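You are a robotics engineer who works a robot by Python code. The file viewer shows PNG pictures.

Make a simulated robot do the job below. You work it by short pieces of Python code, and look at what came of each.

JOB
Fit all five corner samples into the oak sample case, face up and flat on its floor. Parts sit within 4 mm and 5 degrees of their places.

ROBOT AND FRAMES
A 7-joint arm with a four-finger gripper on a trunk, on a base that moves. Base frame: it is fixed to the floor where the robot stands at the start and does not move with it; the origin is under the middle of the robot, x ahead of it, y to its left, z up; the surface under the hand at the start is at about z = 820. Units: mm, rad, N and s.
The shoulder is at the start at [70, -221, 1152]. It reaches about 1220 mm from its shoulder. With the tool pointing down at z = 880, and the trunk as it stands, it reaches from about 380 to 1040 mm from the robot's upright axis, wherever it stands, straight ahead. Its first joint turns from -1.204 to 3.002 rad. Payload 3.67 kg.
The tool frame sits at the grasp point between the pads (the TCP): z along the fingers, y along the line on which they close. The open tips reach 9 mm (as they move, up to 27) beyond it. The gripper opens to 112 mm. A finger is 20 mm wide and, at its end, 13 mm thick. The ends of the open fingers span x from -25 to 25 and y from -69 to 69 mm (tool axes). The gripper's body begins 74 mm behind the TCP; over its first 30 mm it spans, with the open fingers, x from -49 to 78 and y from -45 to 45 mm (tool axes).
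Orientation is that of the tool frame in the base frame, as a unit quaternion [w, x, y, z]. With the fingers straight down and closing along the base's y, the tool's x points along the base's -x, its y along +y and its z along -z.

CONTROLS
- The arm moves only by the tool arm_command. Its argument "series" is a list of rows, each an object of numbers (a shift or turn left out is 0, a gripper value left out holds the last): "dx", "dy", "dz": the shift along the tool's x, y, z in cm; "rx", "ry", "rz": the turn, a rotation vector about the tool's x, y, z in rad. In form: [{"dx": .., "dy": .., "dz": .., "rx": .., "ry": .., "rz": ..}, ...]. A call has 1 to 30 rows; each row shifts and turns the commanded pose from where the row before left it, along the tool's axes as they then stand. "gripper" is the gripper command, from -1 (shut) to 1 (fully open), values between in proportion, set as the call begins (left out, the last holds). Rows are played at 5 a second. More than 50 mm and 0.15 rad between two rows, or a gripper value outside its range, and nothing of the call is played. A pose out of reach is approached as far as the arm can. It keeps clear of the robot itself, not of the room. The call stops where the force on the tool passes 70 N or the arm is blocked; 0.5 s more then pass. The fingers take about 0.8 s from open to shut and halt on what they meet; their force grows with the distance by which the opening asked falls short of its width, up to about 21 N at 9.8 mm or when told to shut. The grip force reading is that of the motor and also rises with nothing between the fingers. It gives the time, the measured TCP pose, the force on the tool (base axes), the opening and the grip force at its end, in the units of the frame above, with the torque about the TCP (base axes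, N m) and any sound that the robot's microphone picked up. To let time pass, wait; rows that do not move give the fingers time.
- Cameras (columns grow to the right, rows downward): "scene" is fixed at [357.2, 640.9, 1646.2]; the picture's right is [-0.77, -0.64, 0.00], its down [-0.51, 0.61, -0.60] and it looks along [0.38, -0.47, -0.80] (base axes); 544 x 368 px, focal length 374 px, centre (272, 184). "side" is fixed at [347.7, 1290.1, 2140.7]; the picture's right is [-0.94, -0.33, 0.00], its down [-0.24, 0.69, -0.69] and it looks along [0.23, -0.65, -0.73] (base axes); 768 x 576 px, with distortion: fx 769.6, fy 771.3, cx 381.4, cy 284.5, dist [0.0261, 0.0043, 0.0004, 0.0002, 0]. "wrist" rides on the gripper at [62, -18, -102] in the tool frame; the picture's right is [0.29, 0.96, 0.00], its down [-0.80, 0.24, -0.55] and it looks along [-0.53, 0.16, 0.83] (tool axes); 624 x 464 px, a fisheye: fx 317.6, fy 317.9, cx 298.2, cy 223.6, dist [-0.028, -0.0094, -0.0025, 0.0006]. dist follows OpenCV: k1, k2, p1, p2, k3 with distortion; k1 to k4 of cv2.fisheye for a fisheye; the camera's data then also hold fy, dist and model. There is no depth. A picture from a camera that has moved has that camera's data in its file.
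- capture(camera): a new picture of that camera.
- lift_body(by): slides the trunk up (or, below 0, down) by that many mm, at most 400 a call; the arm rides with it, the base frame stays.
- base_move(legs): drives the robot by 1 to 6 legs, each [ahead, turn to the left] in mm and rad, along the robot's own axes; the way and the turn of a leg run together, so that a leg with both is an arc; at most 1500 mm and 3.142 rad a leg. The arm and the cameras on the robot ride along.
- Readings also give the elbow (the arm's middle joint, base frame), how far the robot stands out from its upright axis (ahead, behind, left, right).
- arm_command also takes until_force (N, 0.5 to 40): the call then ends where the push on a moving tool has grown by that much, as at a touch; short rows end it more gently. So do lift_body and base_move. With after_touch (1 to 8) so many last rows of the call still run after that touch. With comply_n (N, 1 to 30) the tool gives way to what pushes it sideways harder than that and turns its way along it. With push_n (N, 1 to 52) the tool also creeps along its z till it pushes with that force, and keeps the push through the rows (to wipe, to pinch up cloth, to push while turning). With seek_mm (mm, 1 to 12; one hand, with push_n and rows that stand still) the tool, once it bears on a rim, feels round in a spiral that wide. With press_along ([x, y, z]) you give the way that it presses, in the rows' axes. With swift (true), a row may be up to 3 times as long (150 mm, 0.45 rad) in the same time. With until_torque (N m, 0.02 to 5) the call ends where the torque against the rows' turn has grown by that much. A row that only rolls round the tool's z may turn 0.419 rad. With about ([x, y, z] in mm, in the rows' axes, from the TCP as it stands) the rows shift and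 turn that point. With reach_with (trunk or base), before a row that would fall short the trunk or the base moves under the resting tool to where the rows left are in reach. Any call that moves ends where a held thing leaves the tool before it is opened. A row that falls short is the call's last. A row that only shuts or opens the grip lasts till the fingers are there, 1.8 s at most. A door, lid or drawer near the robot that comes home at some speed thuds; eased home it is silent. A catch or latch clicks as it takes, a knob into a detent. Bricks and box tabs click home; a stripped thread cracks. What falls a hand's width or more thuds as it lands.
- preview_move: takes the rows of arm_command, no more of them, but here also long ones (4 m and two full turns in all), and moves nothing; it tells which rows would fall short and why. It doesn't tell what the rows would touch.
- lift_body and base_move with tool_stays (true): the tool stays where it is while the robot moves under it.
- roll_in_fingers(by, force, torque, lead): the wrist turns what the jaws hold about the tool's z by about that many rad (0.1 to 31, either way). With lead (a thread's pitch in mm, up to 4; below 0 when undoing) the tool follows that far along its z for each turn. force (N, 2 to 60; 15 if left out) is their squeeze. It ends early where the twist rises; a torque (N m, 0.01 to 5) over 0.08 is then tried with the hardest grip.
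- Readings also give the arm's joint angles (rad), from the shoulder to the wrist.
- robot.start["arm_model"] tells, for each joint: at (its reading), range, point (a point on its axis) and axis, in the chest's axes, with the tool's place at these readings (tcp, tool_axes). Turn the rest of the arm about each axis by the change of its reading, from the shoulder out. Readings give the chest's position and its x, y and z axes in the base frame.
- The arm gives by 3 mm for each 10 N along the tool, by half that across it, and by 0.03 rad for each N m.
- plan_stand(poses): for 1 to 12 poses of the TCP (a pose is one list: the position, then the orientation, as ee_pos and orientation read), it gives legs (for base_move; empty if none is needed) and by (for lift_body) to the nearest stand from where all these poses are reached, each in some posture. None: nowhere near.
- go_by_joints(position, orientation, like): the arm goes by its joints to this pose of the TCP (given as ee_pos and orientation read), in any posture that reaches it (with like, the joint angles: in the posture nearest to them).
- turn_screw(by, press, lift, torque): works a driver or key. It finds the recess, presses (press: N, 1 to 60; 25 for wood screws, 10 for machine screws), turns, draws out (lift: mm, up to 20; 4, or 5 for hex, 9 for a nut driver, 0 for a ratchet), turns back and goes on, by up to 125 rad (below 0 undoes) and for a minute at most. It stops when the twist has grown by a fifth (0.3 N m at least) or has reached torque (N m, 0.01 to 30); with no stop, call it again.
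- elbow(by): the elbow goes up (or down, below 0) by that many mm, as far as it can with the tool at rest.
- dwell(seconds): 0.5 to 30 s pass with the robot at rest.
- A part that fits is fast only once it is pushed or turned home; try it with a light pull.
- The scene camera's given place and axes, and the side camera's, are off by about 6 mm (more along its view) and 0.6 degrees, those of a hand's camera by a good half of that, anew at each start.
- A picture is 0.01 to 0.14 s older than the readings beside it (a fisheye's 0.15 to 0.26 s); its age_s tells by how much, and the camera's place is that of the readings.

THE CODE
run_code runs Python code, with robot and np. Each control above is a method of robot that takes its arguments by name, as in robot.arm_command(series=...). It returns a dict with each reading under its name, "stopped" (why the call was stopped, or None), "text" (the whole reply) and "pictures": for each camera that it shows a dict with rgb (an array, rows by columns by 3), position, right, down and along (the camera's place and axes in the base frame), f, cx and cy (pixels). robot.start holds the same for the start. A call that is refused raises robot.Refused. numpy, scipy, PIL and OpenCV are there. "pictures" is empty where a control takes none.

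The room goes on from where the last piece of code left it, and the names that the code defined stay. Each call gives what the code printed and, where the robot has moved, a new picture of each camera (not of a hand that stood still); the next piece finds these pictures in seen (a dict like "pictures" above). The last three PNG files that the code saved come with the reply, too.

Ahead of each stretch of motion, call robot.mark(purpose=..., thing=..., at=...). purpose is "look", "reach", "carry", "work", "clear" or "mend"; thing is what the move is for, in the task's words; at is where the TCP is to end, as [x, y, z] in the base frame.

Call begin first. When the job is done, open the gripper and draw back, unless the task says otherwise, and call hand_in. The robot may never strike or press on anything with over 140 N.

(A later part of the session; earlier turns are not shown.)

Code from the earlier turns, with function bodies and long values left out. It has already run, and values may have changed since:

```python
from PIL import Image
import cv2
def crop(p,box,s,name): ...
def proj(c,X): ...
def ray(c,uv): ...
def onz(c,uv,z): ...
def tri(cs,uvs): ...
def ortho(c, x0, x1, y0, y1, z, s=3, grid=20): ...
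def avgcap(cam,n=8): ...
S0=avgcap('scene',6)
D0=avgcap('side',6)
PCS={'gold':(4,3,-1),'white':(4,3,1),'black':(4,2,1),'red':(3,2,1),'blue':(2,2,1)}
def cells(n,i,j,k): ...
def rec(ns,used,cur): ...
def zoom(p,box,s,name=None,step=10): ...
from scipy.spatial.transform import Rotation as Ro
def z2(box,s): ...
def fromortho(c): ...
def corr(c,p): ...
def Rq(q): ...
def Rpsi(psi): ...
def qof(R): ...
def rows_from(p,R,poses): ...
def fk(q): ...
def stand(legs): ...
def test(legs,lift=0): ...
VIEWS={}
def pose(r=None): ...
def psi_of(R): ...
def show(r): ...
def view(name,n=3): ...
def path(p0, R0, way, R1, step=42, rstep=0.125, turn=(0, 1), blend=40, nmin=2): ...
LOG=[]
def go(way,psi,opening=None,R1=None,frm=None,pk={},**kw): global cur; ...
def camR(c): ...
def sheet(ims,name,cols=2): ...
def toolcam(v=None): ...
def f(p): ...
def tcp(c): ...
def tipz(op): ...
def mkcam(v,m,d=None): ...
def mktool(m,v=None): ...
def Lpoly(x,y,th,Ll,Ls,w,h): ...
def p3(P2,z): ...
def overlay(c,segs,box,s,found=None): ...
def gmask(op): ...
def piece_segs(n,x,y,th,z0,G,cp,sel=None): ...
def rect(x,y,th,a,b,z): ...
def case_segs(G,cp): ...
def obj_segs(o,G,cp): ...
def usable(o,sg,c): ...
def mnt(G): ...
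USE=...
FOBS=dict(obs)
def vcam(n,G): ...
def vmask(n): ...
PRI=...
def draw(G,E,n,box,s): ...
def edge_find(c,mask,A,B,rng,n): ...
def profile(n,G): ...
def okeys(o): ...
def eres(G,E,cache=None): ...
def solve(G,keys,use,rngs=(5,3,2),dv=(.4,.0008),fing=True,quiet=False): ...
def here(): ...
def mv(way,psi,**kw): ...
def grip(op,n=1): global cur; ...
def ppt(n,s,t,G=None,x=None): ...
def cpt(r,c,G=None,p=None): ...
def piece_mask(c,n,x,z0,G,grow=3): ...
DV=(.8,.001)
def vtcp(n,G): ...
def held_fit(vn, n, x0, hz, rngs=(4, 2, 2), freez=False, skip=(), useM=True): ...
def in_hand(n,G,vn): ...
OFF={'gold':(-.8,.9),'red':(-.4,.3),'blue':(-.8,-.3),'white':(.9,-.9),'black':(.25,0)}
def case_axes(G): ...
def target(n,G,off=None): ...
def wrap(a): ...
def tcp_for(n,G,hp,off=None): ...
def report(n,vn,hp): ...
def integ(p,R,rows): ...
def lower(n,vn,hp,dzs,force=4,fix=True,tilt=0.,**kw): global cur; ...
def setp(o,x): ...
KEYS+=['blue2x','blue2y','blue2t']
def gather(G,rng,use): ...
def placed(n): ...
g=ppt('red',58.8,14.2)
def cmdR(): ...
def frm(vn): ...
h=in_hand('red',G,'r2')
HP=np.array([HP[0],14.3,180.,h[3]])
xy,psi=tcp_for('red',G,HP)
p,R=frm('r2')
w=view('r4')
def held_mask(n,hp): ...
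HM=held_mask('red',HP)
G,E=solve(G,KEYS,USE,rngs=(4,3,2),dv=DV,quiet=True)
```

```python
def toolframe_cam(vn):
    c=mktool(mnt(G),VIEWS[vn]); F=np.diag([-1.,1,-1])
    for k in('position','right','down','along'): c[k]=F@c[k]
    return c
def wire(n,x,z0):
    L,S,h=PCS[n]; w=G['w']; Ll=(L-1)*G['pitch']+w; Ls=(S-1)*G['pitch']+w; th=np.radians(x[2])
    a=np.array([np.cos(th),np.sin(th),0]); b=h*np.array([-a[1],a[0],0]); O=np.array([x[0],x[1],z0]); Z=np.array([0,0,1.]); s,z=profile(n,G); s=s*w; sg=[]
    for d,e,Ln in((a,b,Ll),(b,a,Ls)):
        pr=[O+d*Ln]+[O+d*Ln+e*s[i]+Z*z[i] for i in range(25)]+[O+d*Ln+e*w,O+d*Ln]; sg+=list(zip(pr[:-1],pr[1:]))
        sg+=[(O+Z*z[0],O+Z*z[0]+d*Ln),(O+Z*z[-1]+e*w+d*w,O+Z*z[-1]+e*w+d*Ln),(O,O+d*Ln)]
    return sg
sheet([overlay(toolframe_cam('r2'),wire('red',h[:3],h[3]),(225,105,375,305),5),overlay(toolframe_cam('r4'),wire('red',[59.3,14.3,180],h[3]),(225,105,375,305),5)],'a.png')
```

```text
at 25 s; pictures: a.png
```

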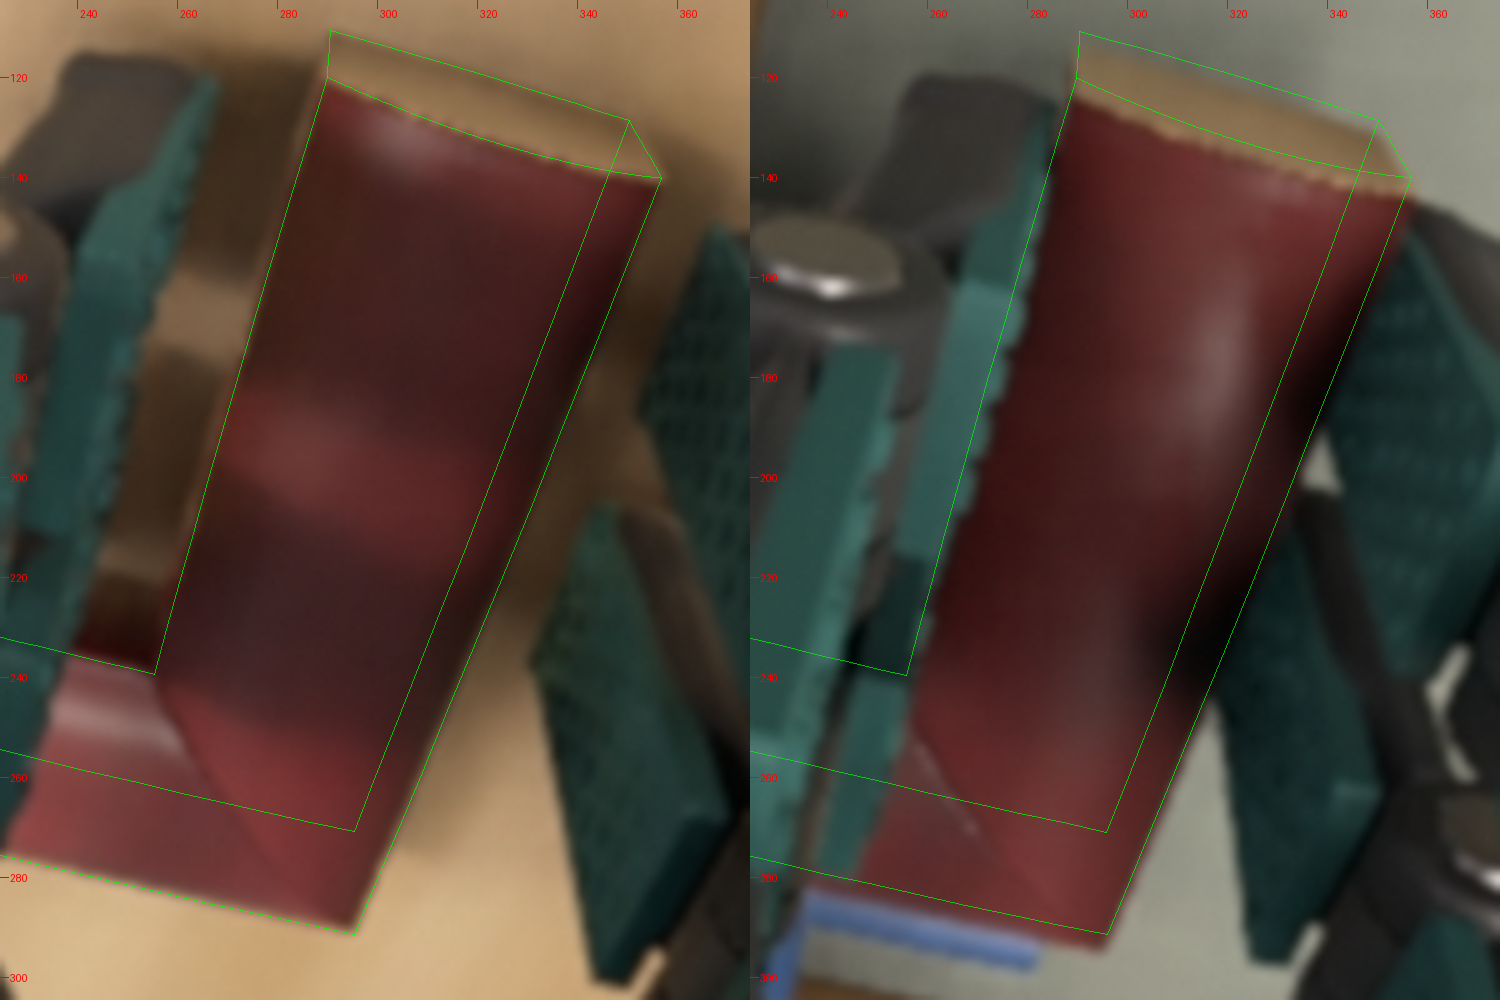

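```python
def shift(a,b,box):
    A=cv2.cvtColor(VIEWS[a]['rgb'],cv2.COLOR_RGB2GRAY).astype(np.float32);B=cv2.cvtColor(VIEWS[b]['rgb'],cv2.COLOR_RGB2GRAY).astype(np.float32)
    x0,y0,x1,y1=box; Wm=np.array([[1,0,x0],[0,1,y0]],np.float32)
    try: cc,Wm=cv2.findTransformECC(A[y0:y1,x0:x1].copy(),B,Wm,cv2.MOTION_TRANSLATION,(3,100,1e-5),None,1)
    except Exception as e: return None
    return (Wm[:,2]-[x0,y0]).round(2),round(cc,3)
print('r2->r3 bg',shift('r2','r3',(90,110,170,180)),shift('r2','r3',(530,25,580,75)),shift('r2','r3',(480,300,530,335)))
print('r2->r3 piece',shift('r2','r3',(275,275,310,305)),'r3->r4',shift('r3','r4',(285,280,305,303)),shift('r3','r4',(295,122,350,150)))
print('b3->b4 bg',shift('b3','b4',(165,0,215,85)),'piece',shift('b3','b4',(270,250,340,290)))
print('c3->c4 bg',shift('c3','c4',(500,200,560,260)),shift('c3','c4',(400,35,450,80)))
for vn in('r3','r4'):
    hp,c,sg,fd=held_fit(vn,'red',[60.5,14.3,180],-35,rngs=(3,2,2),freez=True,skip=('leB',) if vn=='r3' else ())
sheet([overlay(toolframe_cam('r4'),sg,(225,105,375,305),5,fd),overlay(toolframe_cam('r4'),wire('red',hp[:3],hp[3]),(225,105,375,305),5)],'a.png')
```

```text
r2->r3 bg (array([-0.2 ,  2.24]), 0.997) (array([2.25, 2.18]), 0.992) (array([0.83, 1.3 ]), 0.993)
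r2->r3 piece (array([0.16, 4.16]), 0.999) r3->r4 (array([-0.06,  0.25]), 0.998) (array([3.43, 0.77]), 0.88)
b3->b4 bg (array([-2.71,  0.82]), 0.985) piece (array([-0.05,  2.07]), 0.999)
c3->c4 bg (array([-0.38, -0.37]), 0.999) (array([-0.79, -0.37]), 0.994)
held red [ 60.46  14.27 179.55 -33.54] {'loT': 0.0, 'leT': 0.13, 'soT': 0.01}
held red [ 60.11  14.37 179.88 -33.33] {'loT': 0.02, 'leT': 0.46, 'leB': -0.35, 'soT': -0.04}
at 25 s; pictures: a.png
```

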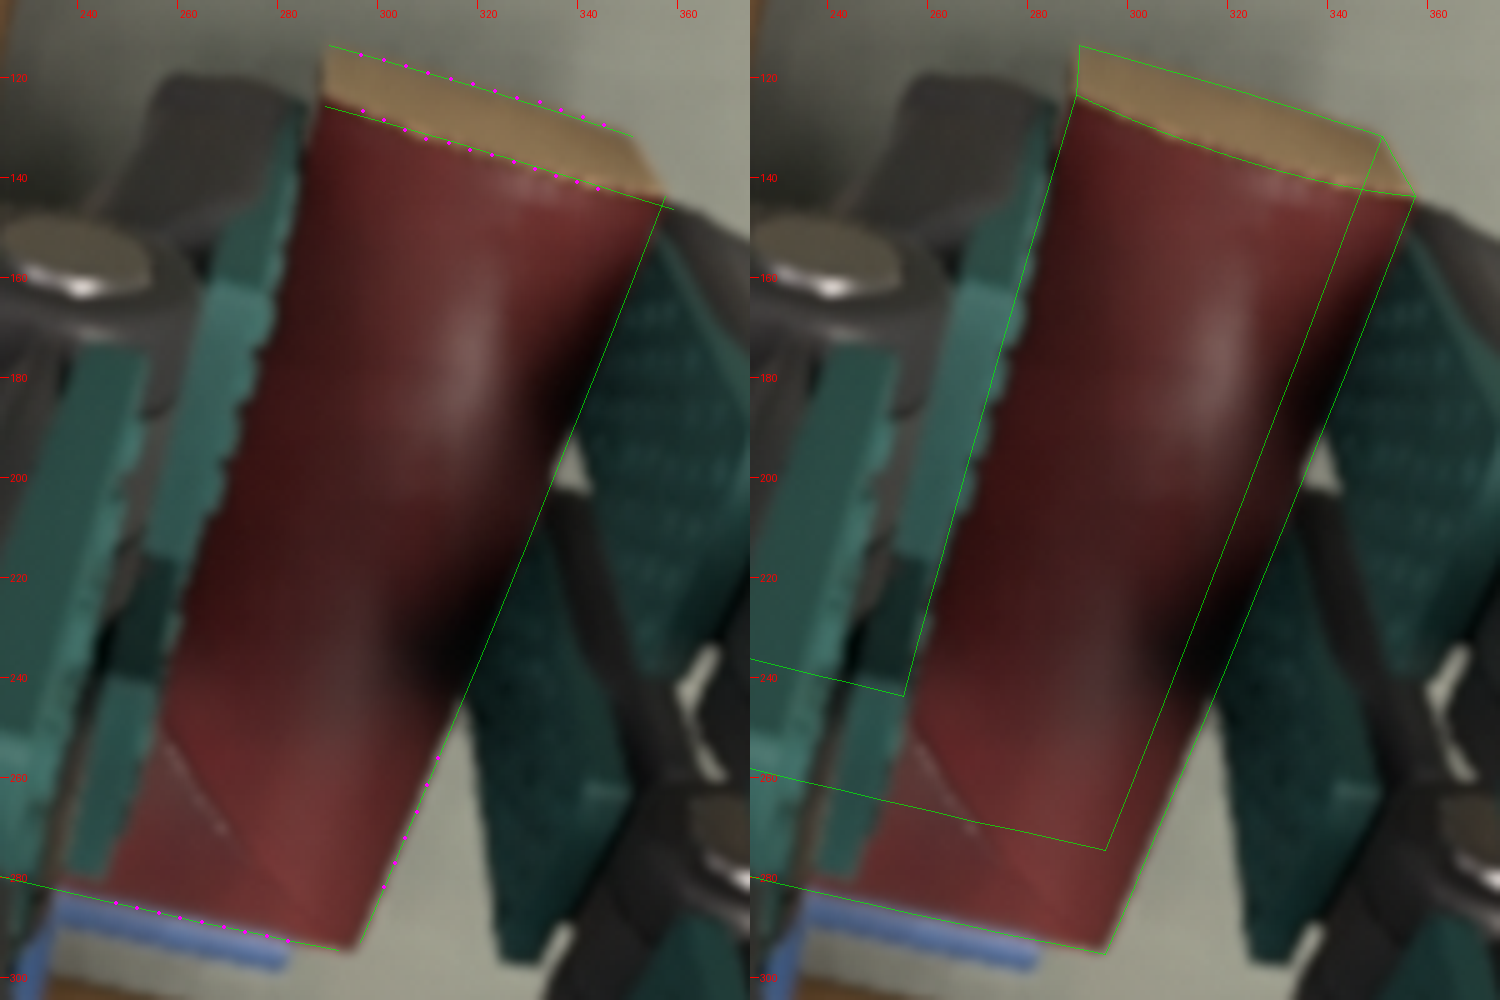

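```python
HP=np.array([60.15,14.33,179.95,-33.5])
cur=robot.dwell(seconds=0.5); show(cur)
w=view('r5'); print(shift('r4','r5',(440,80,500,130)),shift('r4','r5',(215,6,260,50)),shift('r4','r5',(530,205,570,245)))
HM=held_mask('red',HP); w['extra']=HM; USE['r5']=['case','blue2']
STALE={'b1','b2','b3','c1','c2','r1','r2','r4','base'}
def solve(G,keys,use,rngs=(5,3,2),dv=(.8,.001),fing=True,quiet=True,show_=None):
    G=dict(G); keys=list(keys)
    vk=[n+'_%d'%i for n in use for i in range(6)]
    for k in vk: G.setdefault(k,0.)
    keys+=vk; sc=np.array([.001 if(k.startswith('mr') or k[-2:] in('_3','_4','_5')) else 1 for k in keys])
    FX=np.array([[x,s*(op/2-.25),tipz(op)] for op in FOBS for s in(-1,1) for x in(25,5,-5,-25)]);FU=np.concatenate([np.array(u) for u in FOBS.values()])
    def vp(k):
        n,i=k.rsplit('_',1); i=int(i); st=n in STALE
        return ((1.2 if st and i==2 and n!='base' else 0),(1.3 if st else .6) if i<3 else (.002 if st else .001))
    for rng in rngs:
        E=gather(G,rng,use); G0=dict(G); cache={}; wt=np.concatenate([np.full(len(e[3]),np.sqrt(min(1,5/len(e[3])))) for e in E])
        x0=np.array([G[k] for k in keys])/sc
        mu,sg=np.array([vp(k) if k in vk else PRI[k] if k in PRI else (G0[k],10) for k in keys]).T
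        def f(x):
            g=dict(G0); g.update(zip(keys,x*sc)); r=[np.concatenate(eres(g,E,cache))/.5,(x*sc-mu)/sg]
            if fing: r.append((proj(mktool(mnt(g)),FX)-FU).ravel()/.8)
            return np.concatenate(r)
        r0=f(x0); J=np.stack([(f(x0+1e-3*np.eye(len(x0))[i])-r0)/1e-3 for i in range(len(x0))],1); dx=np.zeros(len(x0)); ne=len(wt)
        for it in range(30):
            r=r0+J@dx; W=np.ones(len(r)); W[:ne]=wt**2/(1+(r[:ne]/max(1,rng*(1-it/10)))**2)
            A=J.T@(J*W[:,None]); dx=-np.linalg.solve(A,J.T@(W*r0))
        G.update(zip(keys,(x0+dx)*sc))
    print(' '.join(('%s=%.4f' if k.startswith('mr') else '%s=%.2f')%(k,G[k]) for k in keys if k not in vk and k[0]!='p' or k=='pitch'))
    rs=eres(G,E)
    for n in (list(use)[-2:] if quiet else use):
        r=np.concatenate([x for x,e in zip(rs,E) if e[0]==n]+[[0]]); print(n,len(r),'med',np.median(abs(r)).round(2),np.array([G.get(n+'_%d'%i,0) for i in range(6)])*[1,1,1,1e3,1e3,1e3])
    return G,E
G,E=solve(G,KEYS,USE,rngs=(4,3,2),quiet=False); placed('blue'); report('red','r5',HP)
held_fit('r5','red',HP[:3],HP[3],rngs=(2,2),freez=True)
draw(G,E,'r5',(120,0,520,350),3).save('a.png')
```

```text
t 25.8 pos [741.5  16.4 900. ] psi -77.34 z [-0.006 -0.001 -1.   ] F [0.4, 0.4, 0.5] T [0.0, 0.01, -0.01] open 28.9 grip 21.3 stop None q [2.594, 0.138, -0.407, 2.309, 0.339, -0.298, 1.279]
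r5 cam in tool [  62.066  -20.173 -104.55 ] [-0.533  0.159  0.831] [0.286 0.958 0.   ]
(array([0.29, 1.4 ]), 0.999) (array([0.37, 1.21]), 0.998) (array([-0.14,  0.7 ]), 0.999)
H=22.12 reed=2.63 dome=5.18 w=28.49 pitch=30.16 z0=824.31 cx=761.52 cy=-11.71 cth=12.39 ca=123.61 cb=184.21 wall=11.23 zr=852.33 zf=838.83 bluex=712.79 bluey=544.48 bluet=-81.14 whitex=690.26 whitey=538.03 whitet=187.91 blackx=658.02 blacky=357.67 blackt=-82.41 redx=925.64 redy=358.59 redt=208.15 mx=-1.02 my=-3.23 mz=-0.30 mrx=-0.0044 mry=0.0087 mrz=0.0037 bev=5.10 blue2x=710.98 blue2y=-54.83 blue2t=282.87
start 198 med 0.15 [ 0.334  0.07  -0.677 -1.283 -0.39   0.514]
base 152 med 0.25 [-1.332  0.325  2.383 -1.999  0.208 -1.121]
b1 208 med 0.13 [-0.033  0.017  1.086  0.883  0.349  0.109]
b2 234 med 0.12 [0.533 1.051 0.865 0.531 1.429 1.144]
b3 194 med 0.16 [-0.295 -0.298  0.924 -0.254 -0.424 -0.935]
c1 112 med 0.16 [-0.402 -1.391 -1.312  1.737  1.19  -2.104]
c2 98 med 0.31 [-0.881 -0.106  0.055  0.943  0.761 -2.377]
c3 91 med 0.21 [-0.409 -0.061  0.927 -0.154 -0.465  0.723]
c4 139 med 0.22 [-0.103  0.838  0.505  0.876  0.076  0.183]
r1 130 med 0.13 [-0.834 -0.321  0.768  0.066  0.723 -0.77 ]
r2 96 med 0.1 [-0.422  0.093  2.598  0.236 -0.05   0.101]
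r4 57 med 0.21 [ 1.276 -1.638 -0.761 -2.091 -0.201 -0.63 ]
r5 67 med 0.32 [ 0.687 -0.364 -0.099  0.742 -0.098  0.045]
blue off e1 [0.9 1.4 1.4 1.1 1.1 0.9] e2 [-0.3 -0.3 -0.  -0.   0.2  0.2] ang 0.48
err e1 -0.16 e2 0.29 psi 0.16  bottom above rim 14.98 floor 28.48 tilt [-0.005 -0.002] tcp [739.549  15.658 900.803]
held red [ 60.29  14.44 179.88 -33.43] {'loT': 0.0, 'leT': 0.49, 'leB': -0.4, 'soT': -0.02}
at 26 s; pictures: scene, wrist, side, a.png
```

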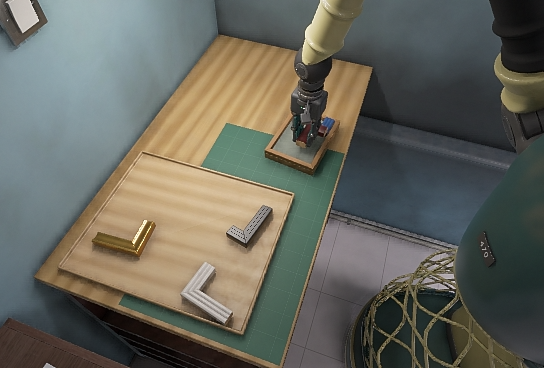

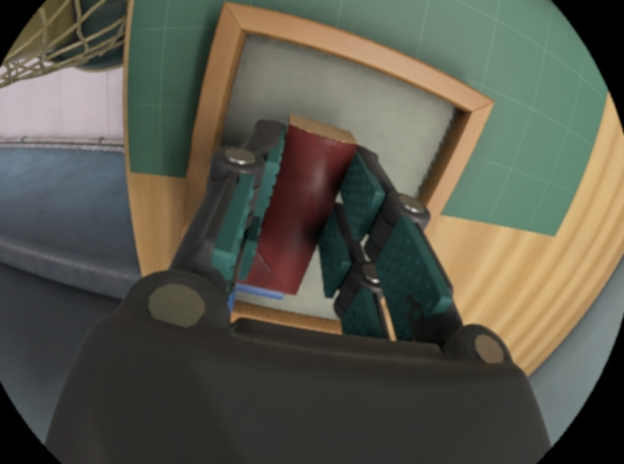

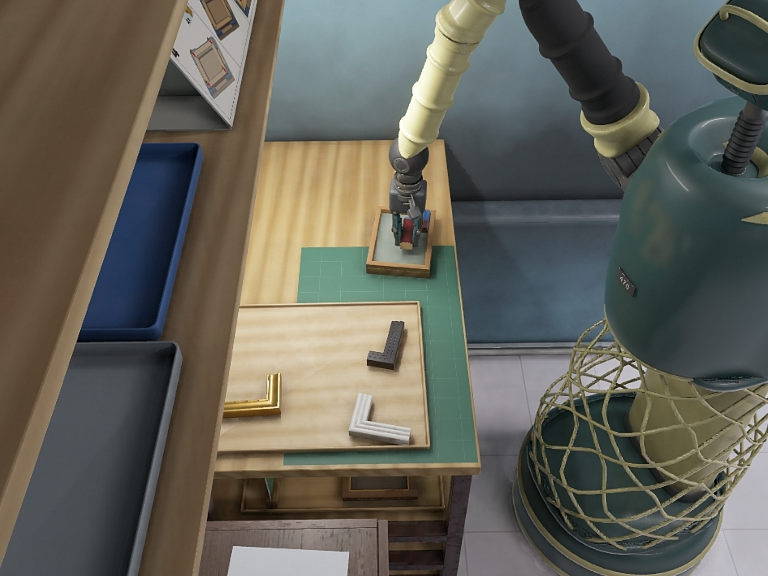

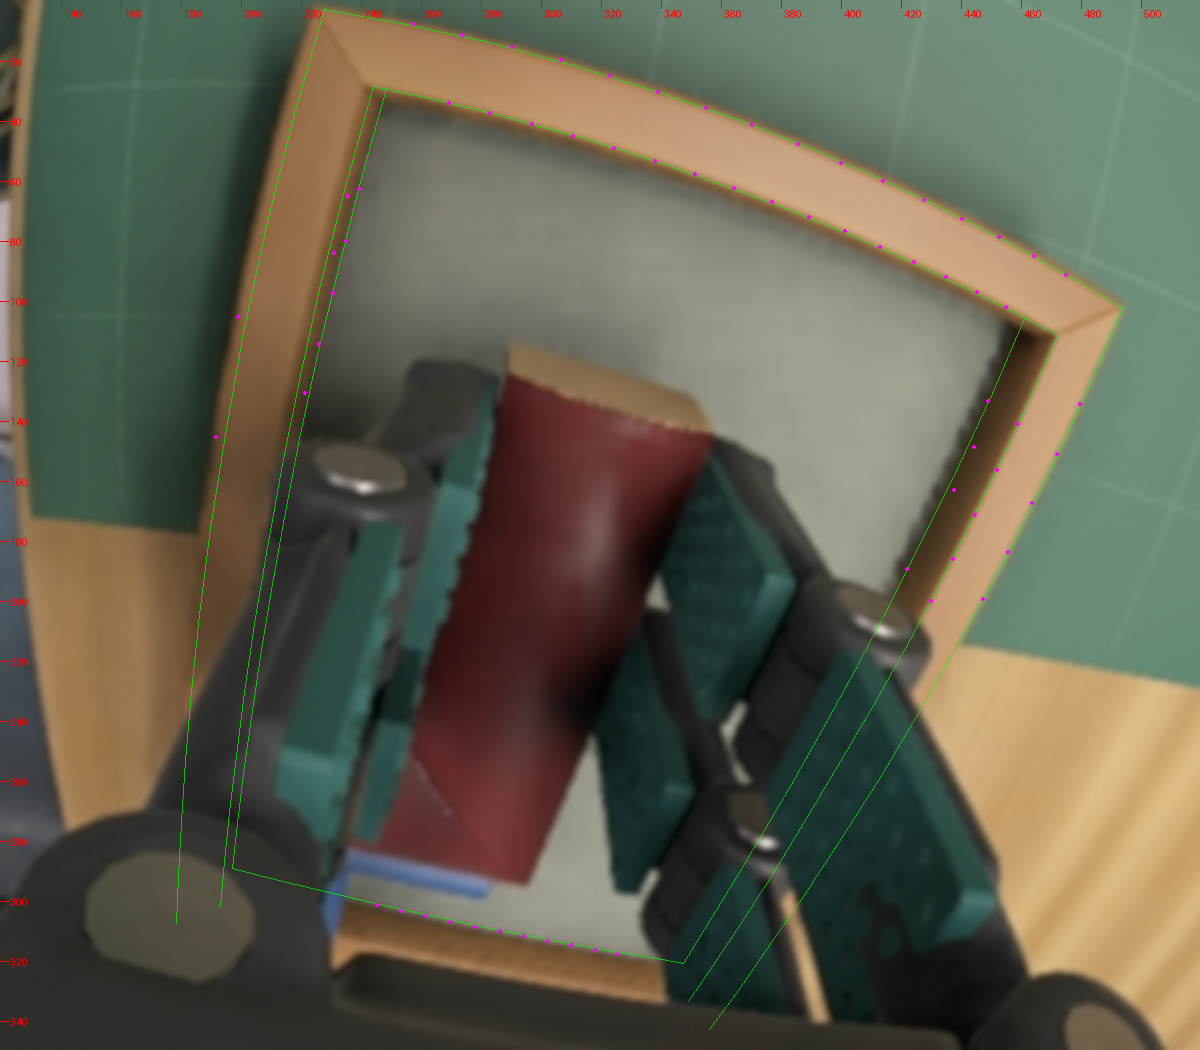

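```python
import io,contextlib
def locate(vn,objs,keys=(),span=1.6,verbose=True):
    global G
    best=[]
    for dx in(-span,0,span):
        for dy in(-span,0,span):
            g=dict(G); g.update({vn+'_%d'%i:0. for i in range(6)}); g[vn+'_0']=dx; g[vn+'_1']=dy
            with contextlib.redirect_stdout(io.StringIO()): g,E=solve(g,list(keys),{vn:objs},rngs=(2,1.5),fing=False)
            r=np.concatenate(eres(g,E)); best.append((np.exp(-(r/.6)**2).sum(),g))
    best.sort(key=lambda b:-b[0])
    if verbose: print([(round(s,1),np.array([g[vn+'_%d'%i] for i in range(3)]).round(1).tolist()) for s,g in best[:9:2]])
    G=best[0][1]; USE[vn]=list(objs)
locate('r5',['case','blue2'])
G,E=solve(G,KEYS,USE,rngs=(2,1.5)); placed('blue'); report('red','r5',HP)
draw(G,E,'r5',(120,0,520,350),3).save('a.png')
```

```text
[(np.float64(47.9), [1.8, -0.1, -1.4]), (np.float64(36.6), [1.8, -0.0, -1.4]), (np.float64(31.5), [0.6, -0.3, 0.0]), (np.float64(30.8), [-0.2, 1.2, 0.8]), (np.float64(18.9), [-1.5, 0.8, 0.6])]
H=22.15 reed=2.76 dome=5.18 w=28.52 pitch=30.14 z0=824.53 cx=761.42 cy=-11.61 cth=12.41 ca=124.01 cb=183.94 wall=11.21 zr=852.62 zf=839.03 bluex=712.70 bluey=544.43 bluet=-81.13 whitex=690.19 whitey=537.98 whitet=187.92 blackx=657.90 blacky=357.64 blackt=-82.45 redx=925.48 redy=358.60 redt=208.15 mx=-0.90 my=-3.17 mz=-0.31 mrx=-0.0043 mry=0.0081 mrz=0.0039 bev=5.20 blue2x=710.75 blue2y=-54.82 blue2t=282.90
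r4 55 med 0.16 [ 1.075 -1.796 -0.3    0.321 -0.164 -0.322]
r5 72 med 0.18 [ 1.614 -0.181 -0.937 -0.17  -0.204 -0.218]
blue off e1 [0.7 1.2 1.2 0.9 0.9 0.7] e2 [-0.4 -0.4 -0.1 -0.1  0.1  0.1] ang 0.49
err e1 0.85 e2 0.14 psi 0.13  bottom above rim 13.85 floor 27.44 tilt [-0.005 -0.003] tcp [740.477  15.84  899.965]
at 26 s; pictures: a.png
```

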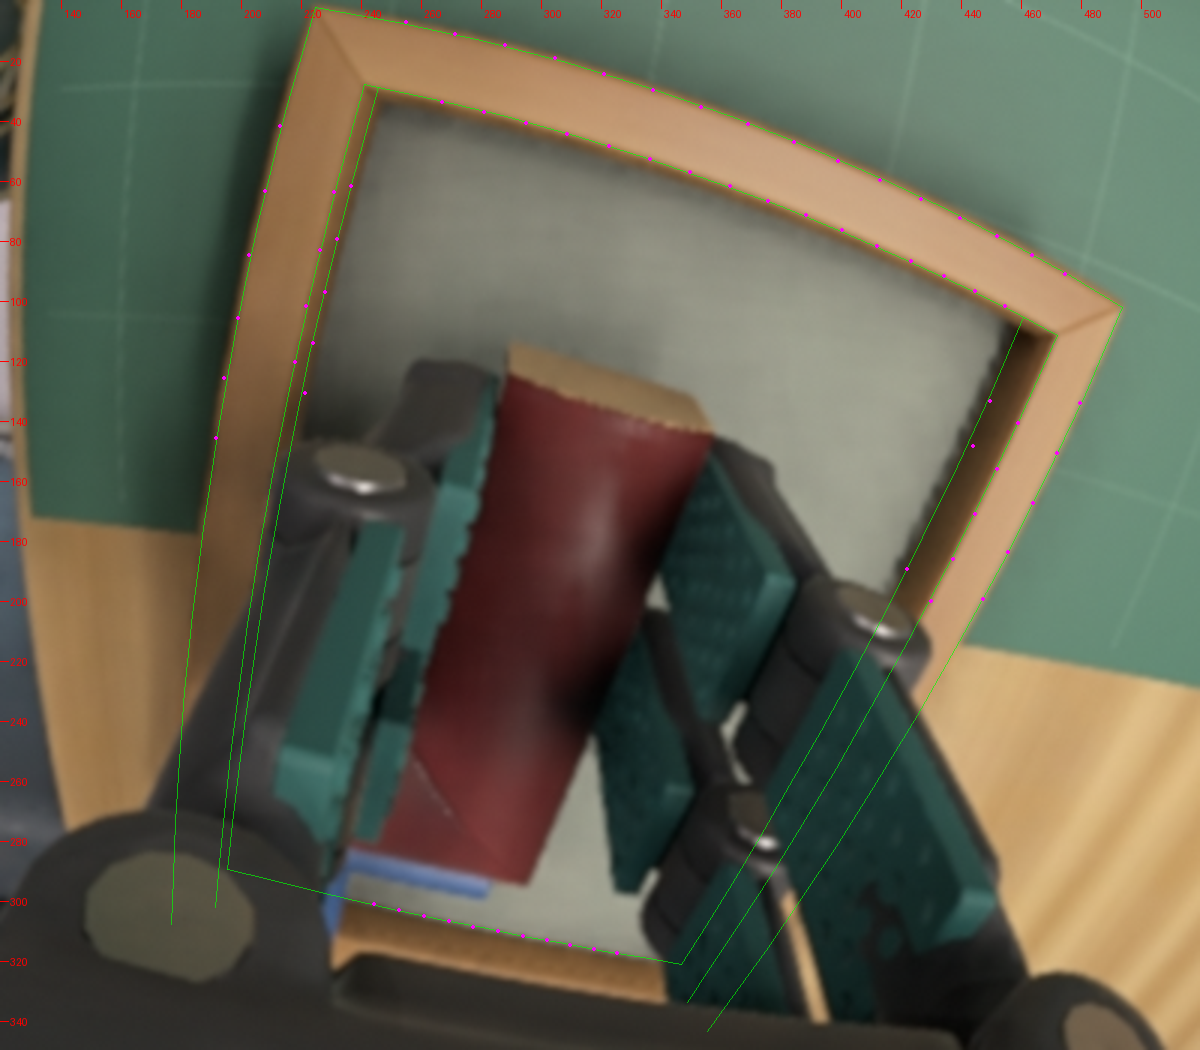

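```python
OFF['red']=(-.3,.5)
lower('red','r5',HP,[3,5,5,5,3.5,2,1.5,1.2,1,1,1],force=3)
w=view('r6'); w['extra']=HM
locate('r6',['case','blue2']); G,E=solve(G,KEYS,USE,rngs=(1.5,)); report('red','r6',HP)
held_fit('r6','red',HP[:3],HP[3],rngs=(2,2),freez=True)
draw(G,E,'r6',(120,0,560,350),3).save('a.png')
```

```text
t 28.5 pos [740.8  15.  874.1] psi -77.75 z [-0.004  0.001 -1.   ] F [-0.5, 0.6, 0.7] T [0.0, -0.01, 0.01] open 28.9 grip 21.5 stop stopped in row 11: the force on the tool changed by as much as was asked; the commanded pose now lies on the row's line, as far along as the tool got q [2.545, 0.175, -0.386, 2.306, 0.351, -0.236, 1.271]
r6 cam in tool [  63.43   -19.737 -102.403] [-0.531  0.162  0.832] [ 0.288  0.958 -0.003]
[(np.float64(39.7), [1.1, -0.6, 0.1]), (np.float64(29.0), [1.1, -0.4, 0.1]), (np.float64(26.1), [0.7, 1.2, 0.2]), (np.float64(23.3), [-0.1, -0.8, 1.6]), (np.float64(5.8), [-1.8, 0.1, -0.9])]
H=22.17 reed=2.74 dome=5.24 w=28.51 pitch=30.14 z0=824.58 cx=761.22 cy=-11.40 cth=12.43 ca=124.01 cb=183.93 wall=11.17 zr=852.59 zf=838.96 bluex=712.56 bluey=544.49 bluet=-81.15 whitex=690.05 whitey=538.05 whitet=187.91 blackx=657.75 blacky=357.73 blackt=-82.45 redx=925.30 redy=358.66 redt=208.14 mx=-0.93 my=-3.17 mz=-0.32 mrx=-0.0044 mry=0.0083 mrz=0.0040 bev=5.21 blue2x=710.57 blue2y=-54.77 blue2t=282.92
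r5 72 med 0.19 [ 1.375 -0.028 -1.001 -0.15  -0.151 -0.164]
r6 56 med 0.28 [ 0.905 -0.428  0.067  0.047 -0.177 -0.166]
err e1 0.14 e2 0.21 psi -0.20  bottom above rim -13.28 floor 0.35 tilt [-0.002  0.002] tcp [739.501  16.011 872.806]
held red [ 60.17  14.37 179.74 -33.23] {'loT': -0.01, 'leT': 0.44, 'leB': -0.3, 'soT': -0.07}
at 29 s; pictures: scene, wrist, side, a.png
```

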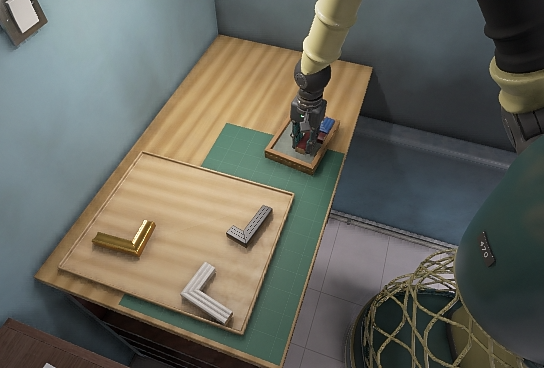

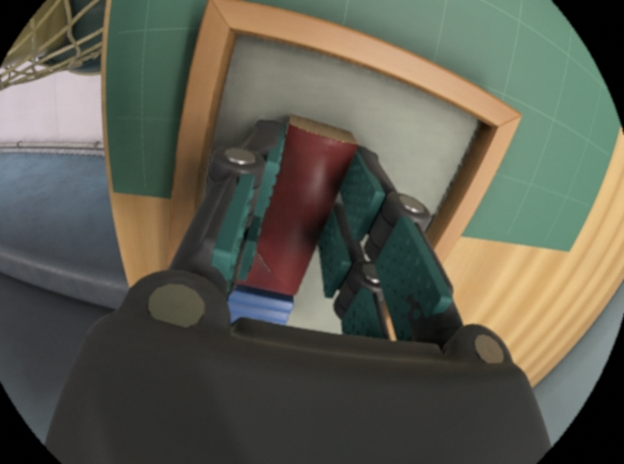

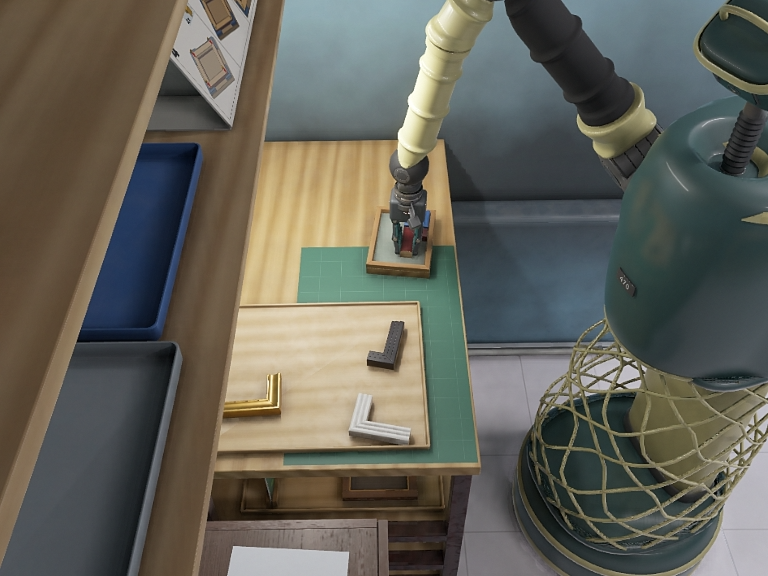

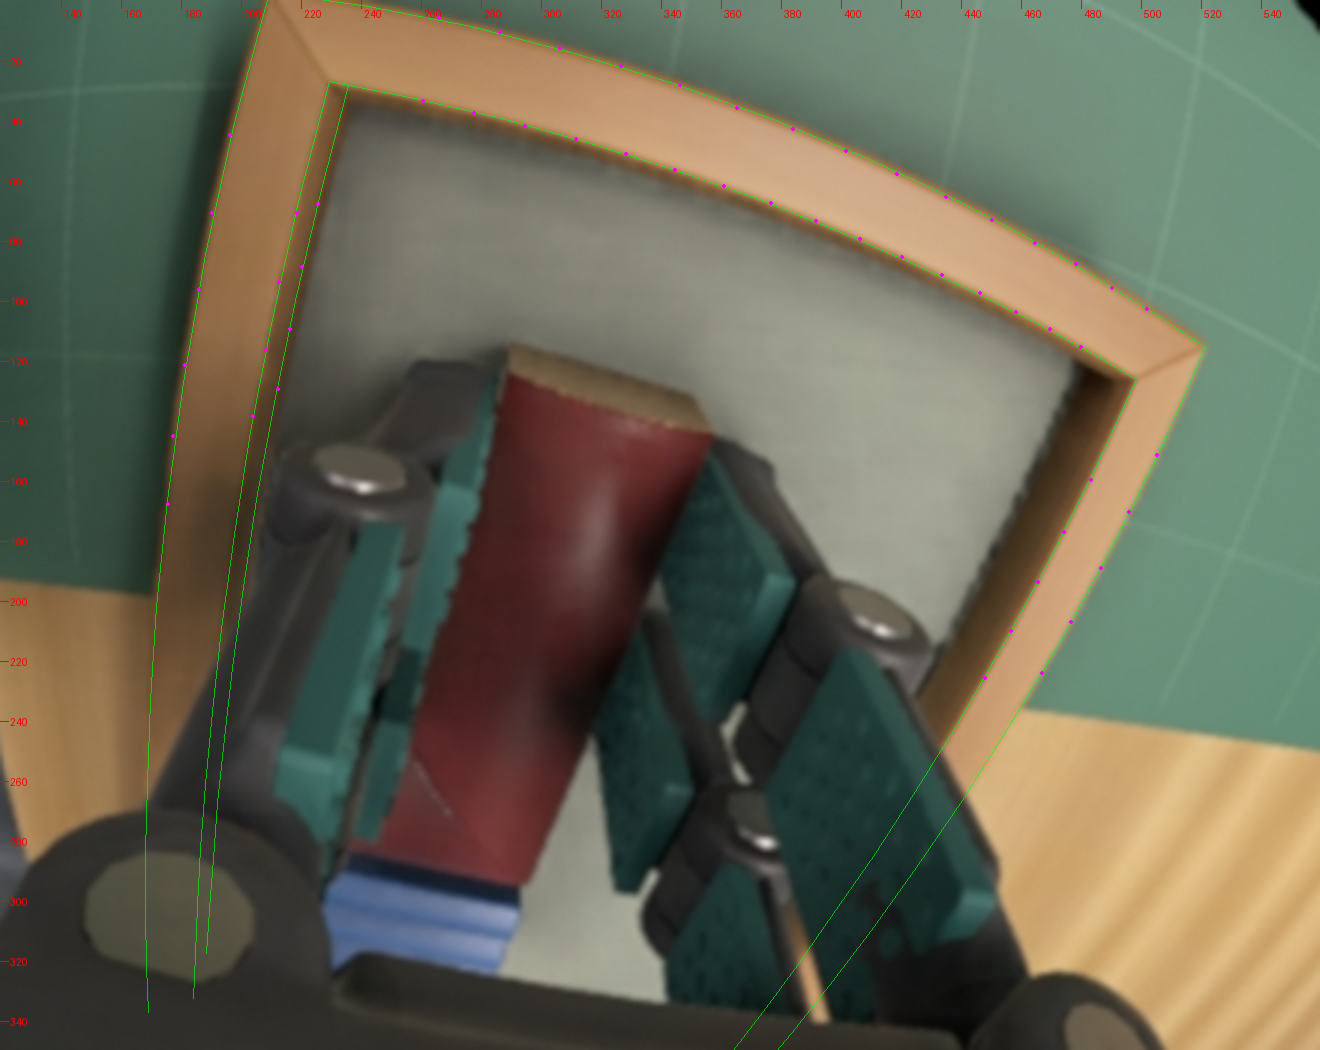

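```python
def go(way,psi,opening=None,R1=None,frm=None,pk={},settle=2,**kw):
    global cur
    p,R=frm or pose(); R1=Rpsi(psi) if R1 is None else R1
    rows=rows_from(p,R,path(p,R,way,R1,**pk)); rows+=[dict(dx=0.)]*min(settle,30-len(rows))
    if opening is not None: kw['gripper']=float(np.clip(opening/56-1,-1,1))
    cur=robot.arm_command(series=rows,**kw); show(cur); LOG.append((rows,kw,{k:v for k,v in cur.items() if k!='pictures'})); return cur
def held_world(vn,hp):
    p,R=vtcp(vn,G); c=p+R@np.diag([-1.,1,-1])@[hp[0],hp[1],hp[3]]; return np.array([c[0],c[1],hp[2]+psi_of(R)])
setp('red2',held_world('r6',HP)); KEYS+=['red2x','red2y','red2t']
robot.mark(purpose='clear',thing='red corner sample',at=[740,16,925])
grip(43); w=view('r7')
for i in range(6): G['r7_%d'%i]=0.
locate('r7',['case','blue2','red2'],keys=['red2x','red2y','red2t']); G,E=solve(G,KEYS,USE,rngs=(1.5,)); placed('red');placed('blue')
draw(G,E,'r7',(120,0,560,350),3).save('a.png')
g=ppt('gold',88.5,14.2); p,R=frm('r7')
robot.mark(purpose='reach',thing='gold corner sample',at=[g[0],g[1],862])
go([[p[0],p[1],935],[g[0]-12,g[1]-25,935],[g[0],g[1],902]],23,frm=(p,R),pk=dict(turn=(.08,.9),blend=45,rstep=.14))
w=view('g1'); Image.fromarray(w['rgb']).resize((1248,928),Image.BICUBIC).save('b.png')
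```

```text
t 29.1 pos [739.7  15.2 872.2] psi -77.82 z [-0.003  0.003 -1.   ] F [0.0, 0.2, -0.5] T [-0.01, 0.01, 0.02] open 43.2 grip 0.1 stop None q [2.545, 0.176, -0.386, 2.307, 0.349, -0.234, 1.271]
r7 cam in tool [  61.556  -19.476 -104.16 ] [-0.53   0.161  0.832] [ 0.29   0.957 -0.001]
[(np.float64(58.7), [1.0, 0.4, -0.0]), (np.float64(56.6), [0.9, 0.4, 0.1]), (np.float64(43.0), [-0.2, -0.0, 1.4]), (np.float64(32.7), [-0.5, 0.0, 0.1]), (np.float64(26.2), [-1.0, 1.7, 0.0])]
H=22.20 reed=2.61 dome=5.25 w=28.44 pitch=30.12 z0=824.64 cx=761.08 cy=-11.48 cth=12.40 ca=124.07 cb=183.97 wall=11.19 zr=852.62 zf=838.99 bluex=712.46 bluey=544.31 bluet=-81.18 whitex=689.92 whitey=537.86 whitet=187.90 blackx=657.71 blacky=357.69 blackt=-82.46 redx=925.01 redy=358.61 redt=208.15 mx=-0.91 my=-3.19 mz=-0.36 mrx=-0.0046 mry=0.0084 mrz=0.0040 bev=5.21 blue2x=710.08 blue2y=-55.08 blue2t=283.20 red2x=766.52 red2y=-39.98 red2t=102.26
r6 40 med 0.29 [ 0.746 -0.385  0.105  0.039 -0.167 -0.066]
r7 77 med 0.21 [ 0.861  0.301  0.029 -0.02  -0.064  0.242]
red off e1 [0.  0.3 0.3 0.1 0.1 0. ] e2 [0.3 0.3 0.3 0.3 0.4 0.4] ang -0.15
blue off e1 [0.2 1.  1.  0.6 0.6 0.2] e2 [-0.7 -0.7 -0.3 -0.3  0.1  0.1] ang 0.80
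t 33.4 pos [930.2 558.6 903.3] psi 23.07 z [-0.002  0.002 -1.   ] F [0.0, -0.2, 0.1] T [0.01, 0.02, 0.0] open 43.2 grip 0.1 stop None q [1.998, -0.059, 0.161, 0.958, -0.138, -1.045, 0.461]
g1 cam in tool [  61.637  -18.029 -103.147] [-0.533  0.158  0.831] [0.284 0.959 0.   ]
at 33 s; pictures: scene, wrist, side, a.png, b.png
```

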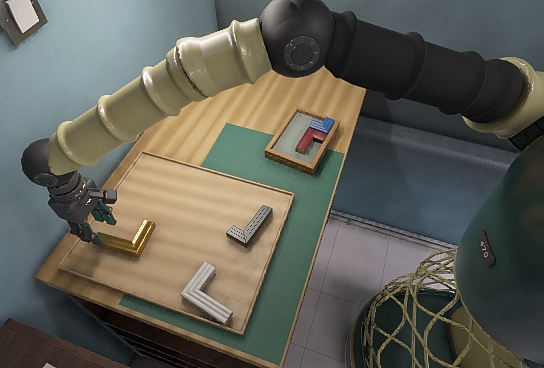

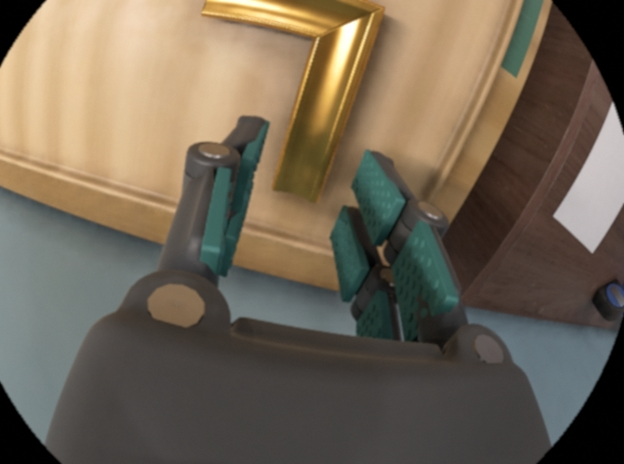

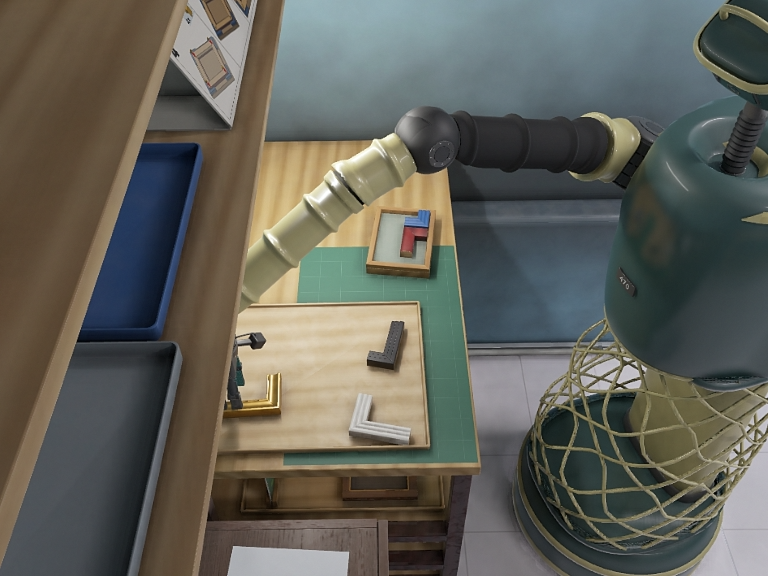

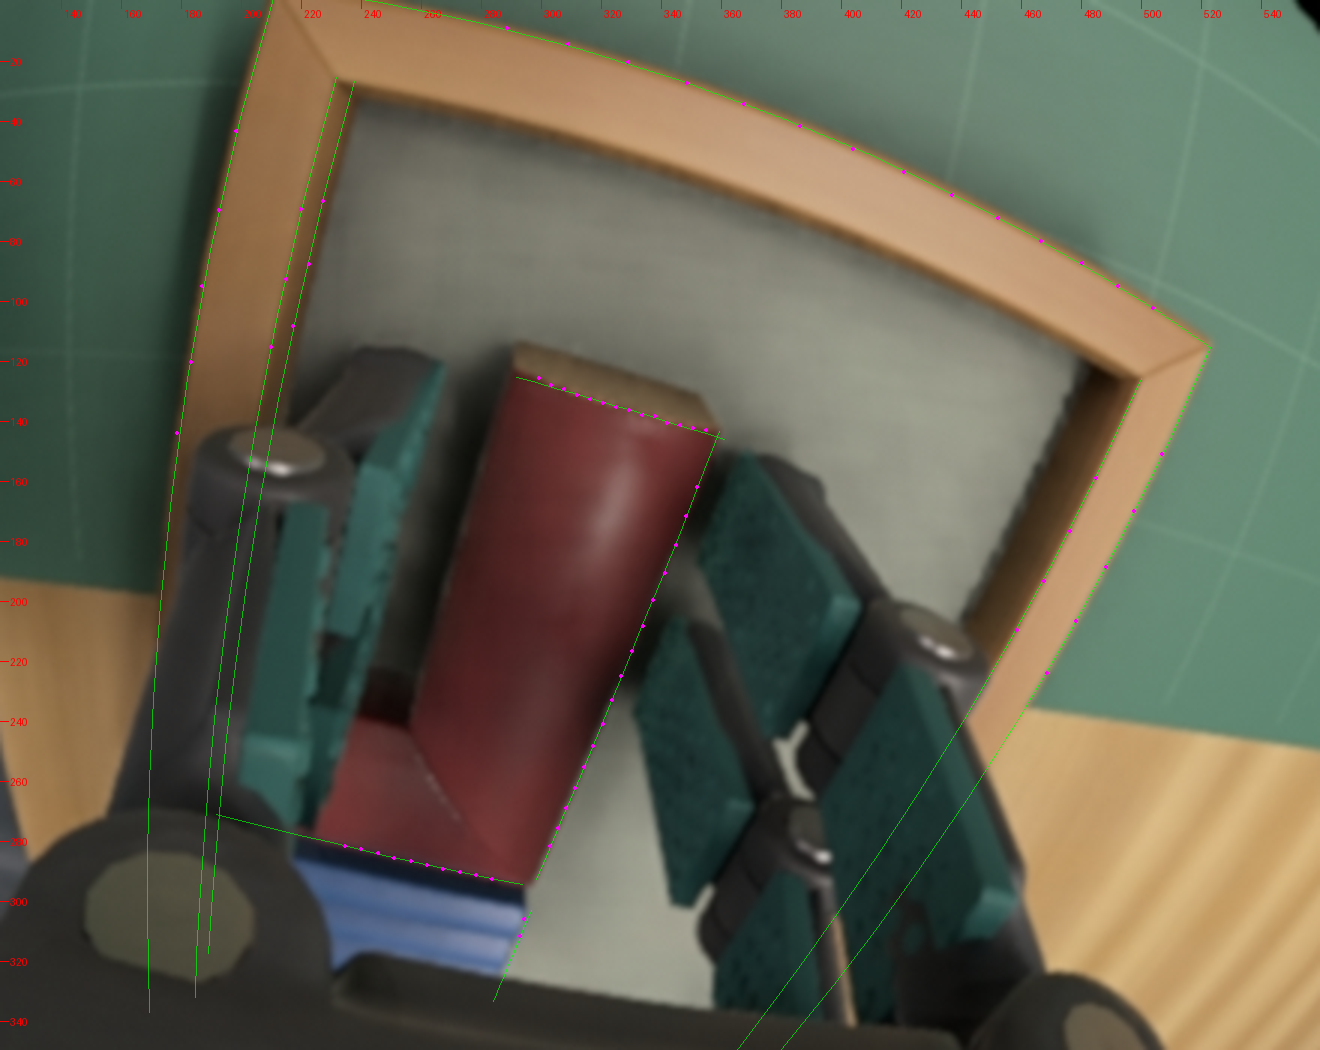

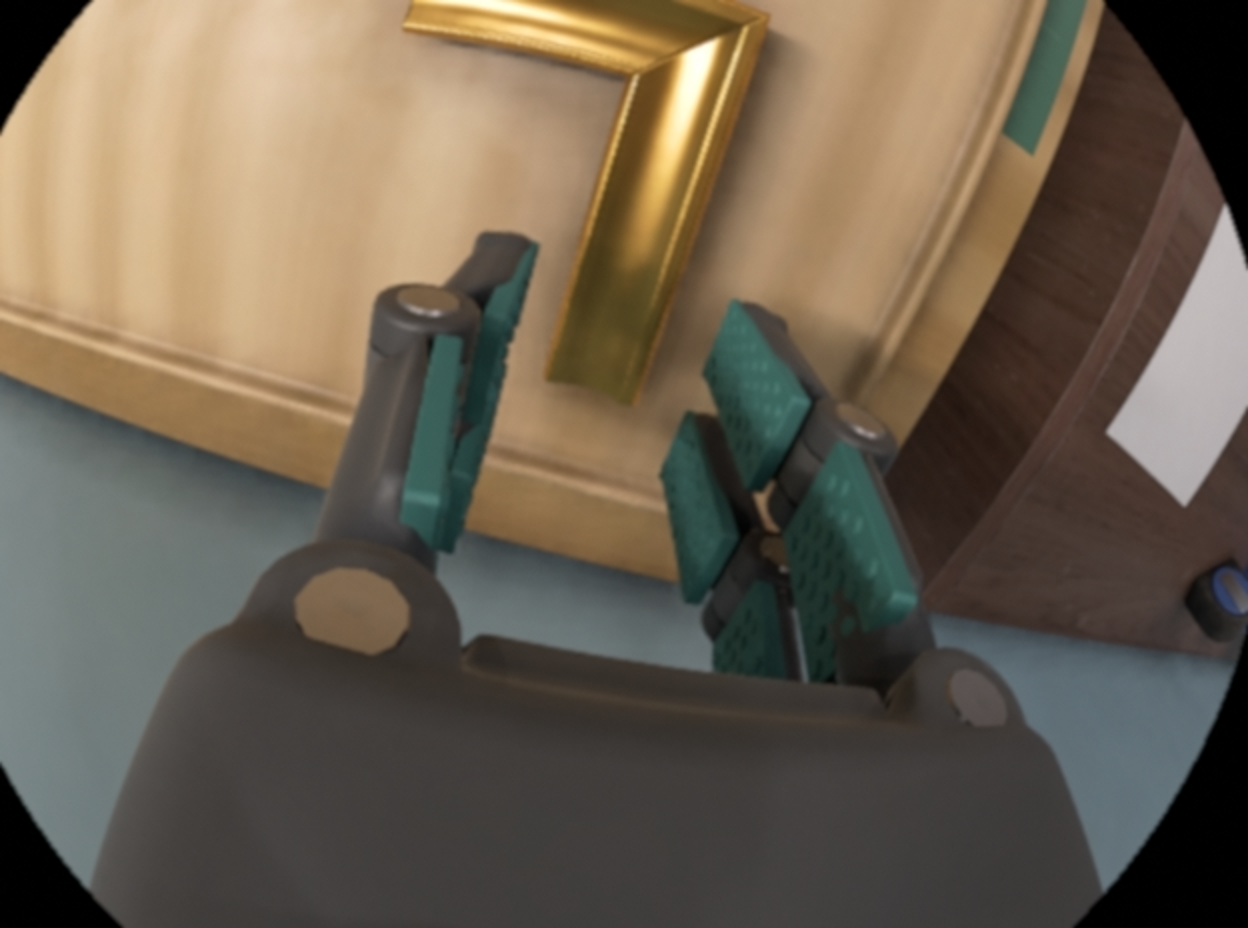

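```python
sheet([ortho(vcam('g1',G),825,975,445,605,843,s=5,grid=10),zoom(VIEWS['g1'],(262,150,342,215),10)],'a.png')
sheet([zoom(VIEWS['b1'],(180,235,265,325),8),zoom(VIEWS['base'],(150,195,210,275),9),zoom(D0,(255,365,295,420),13),zoom(S0,(85,212,160,262),9)],'b.png')
```

```text
at 33 s; pictures: a.png, b.png
```

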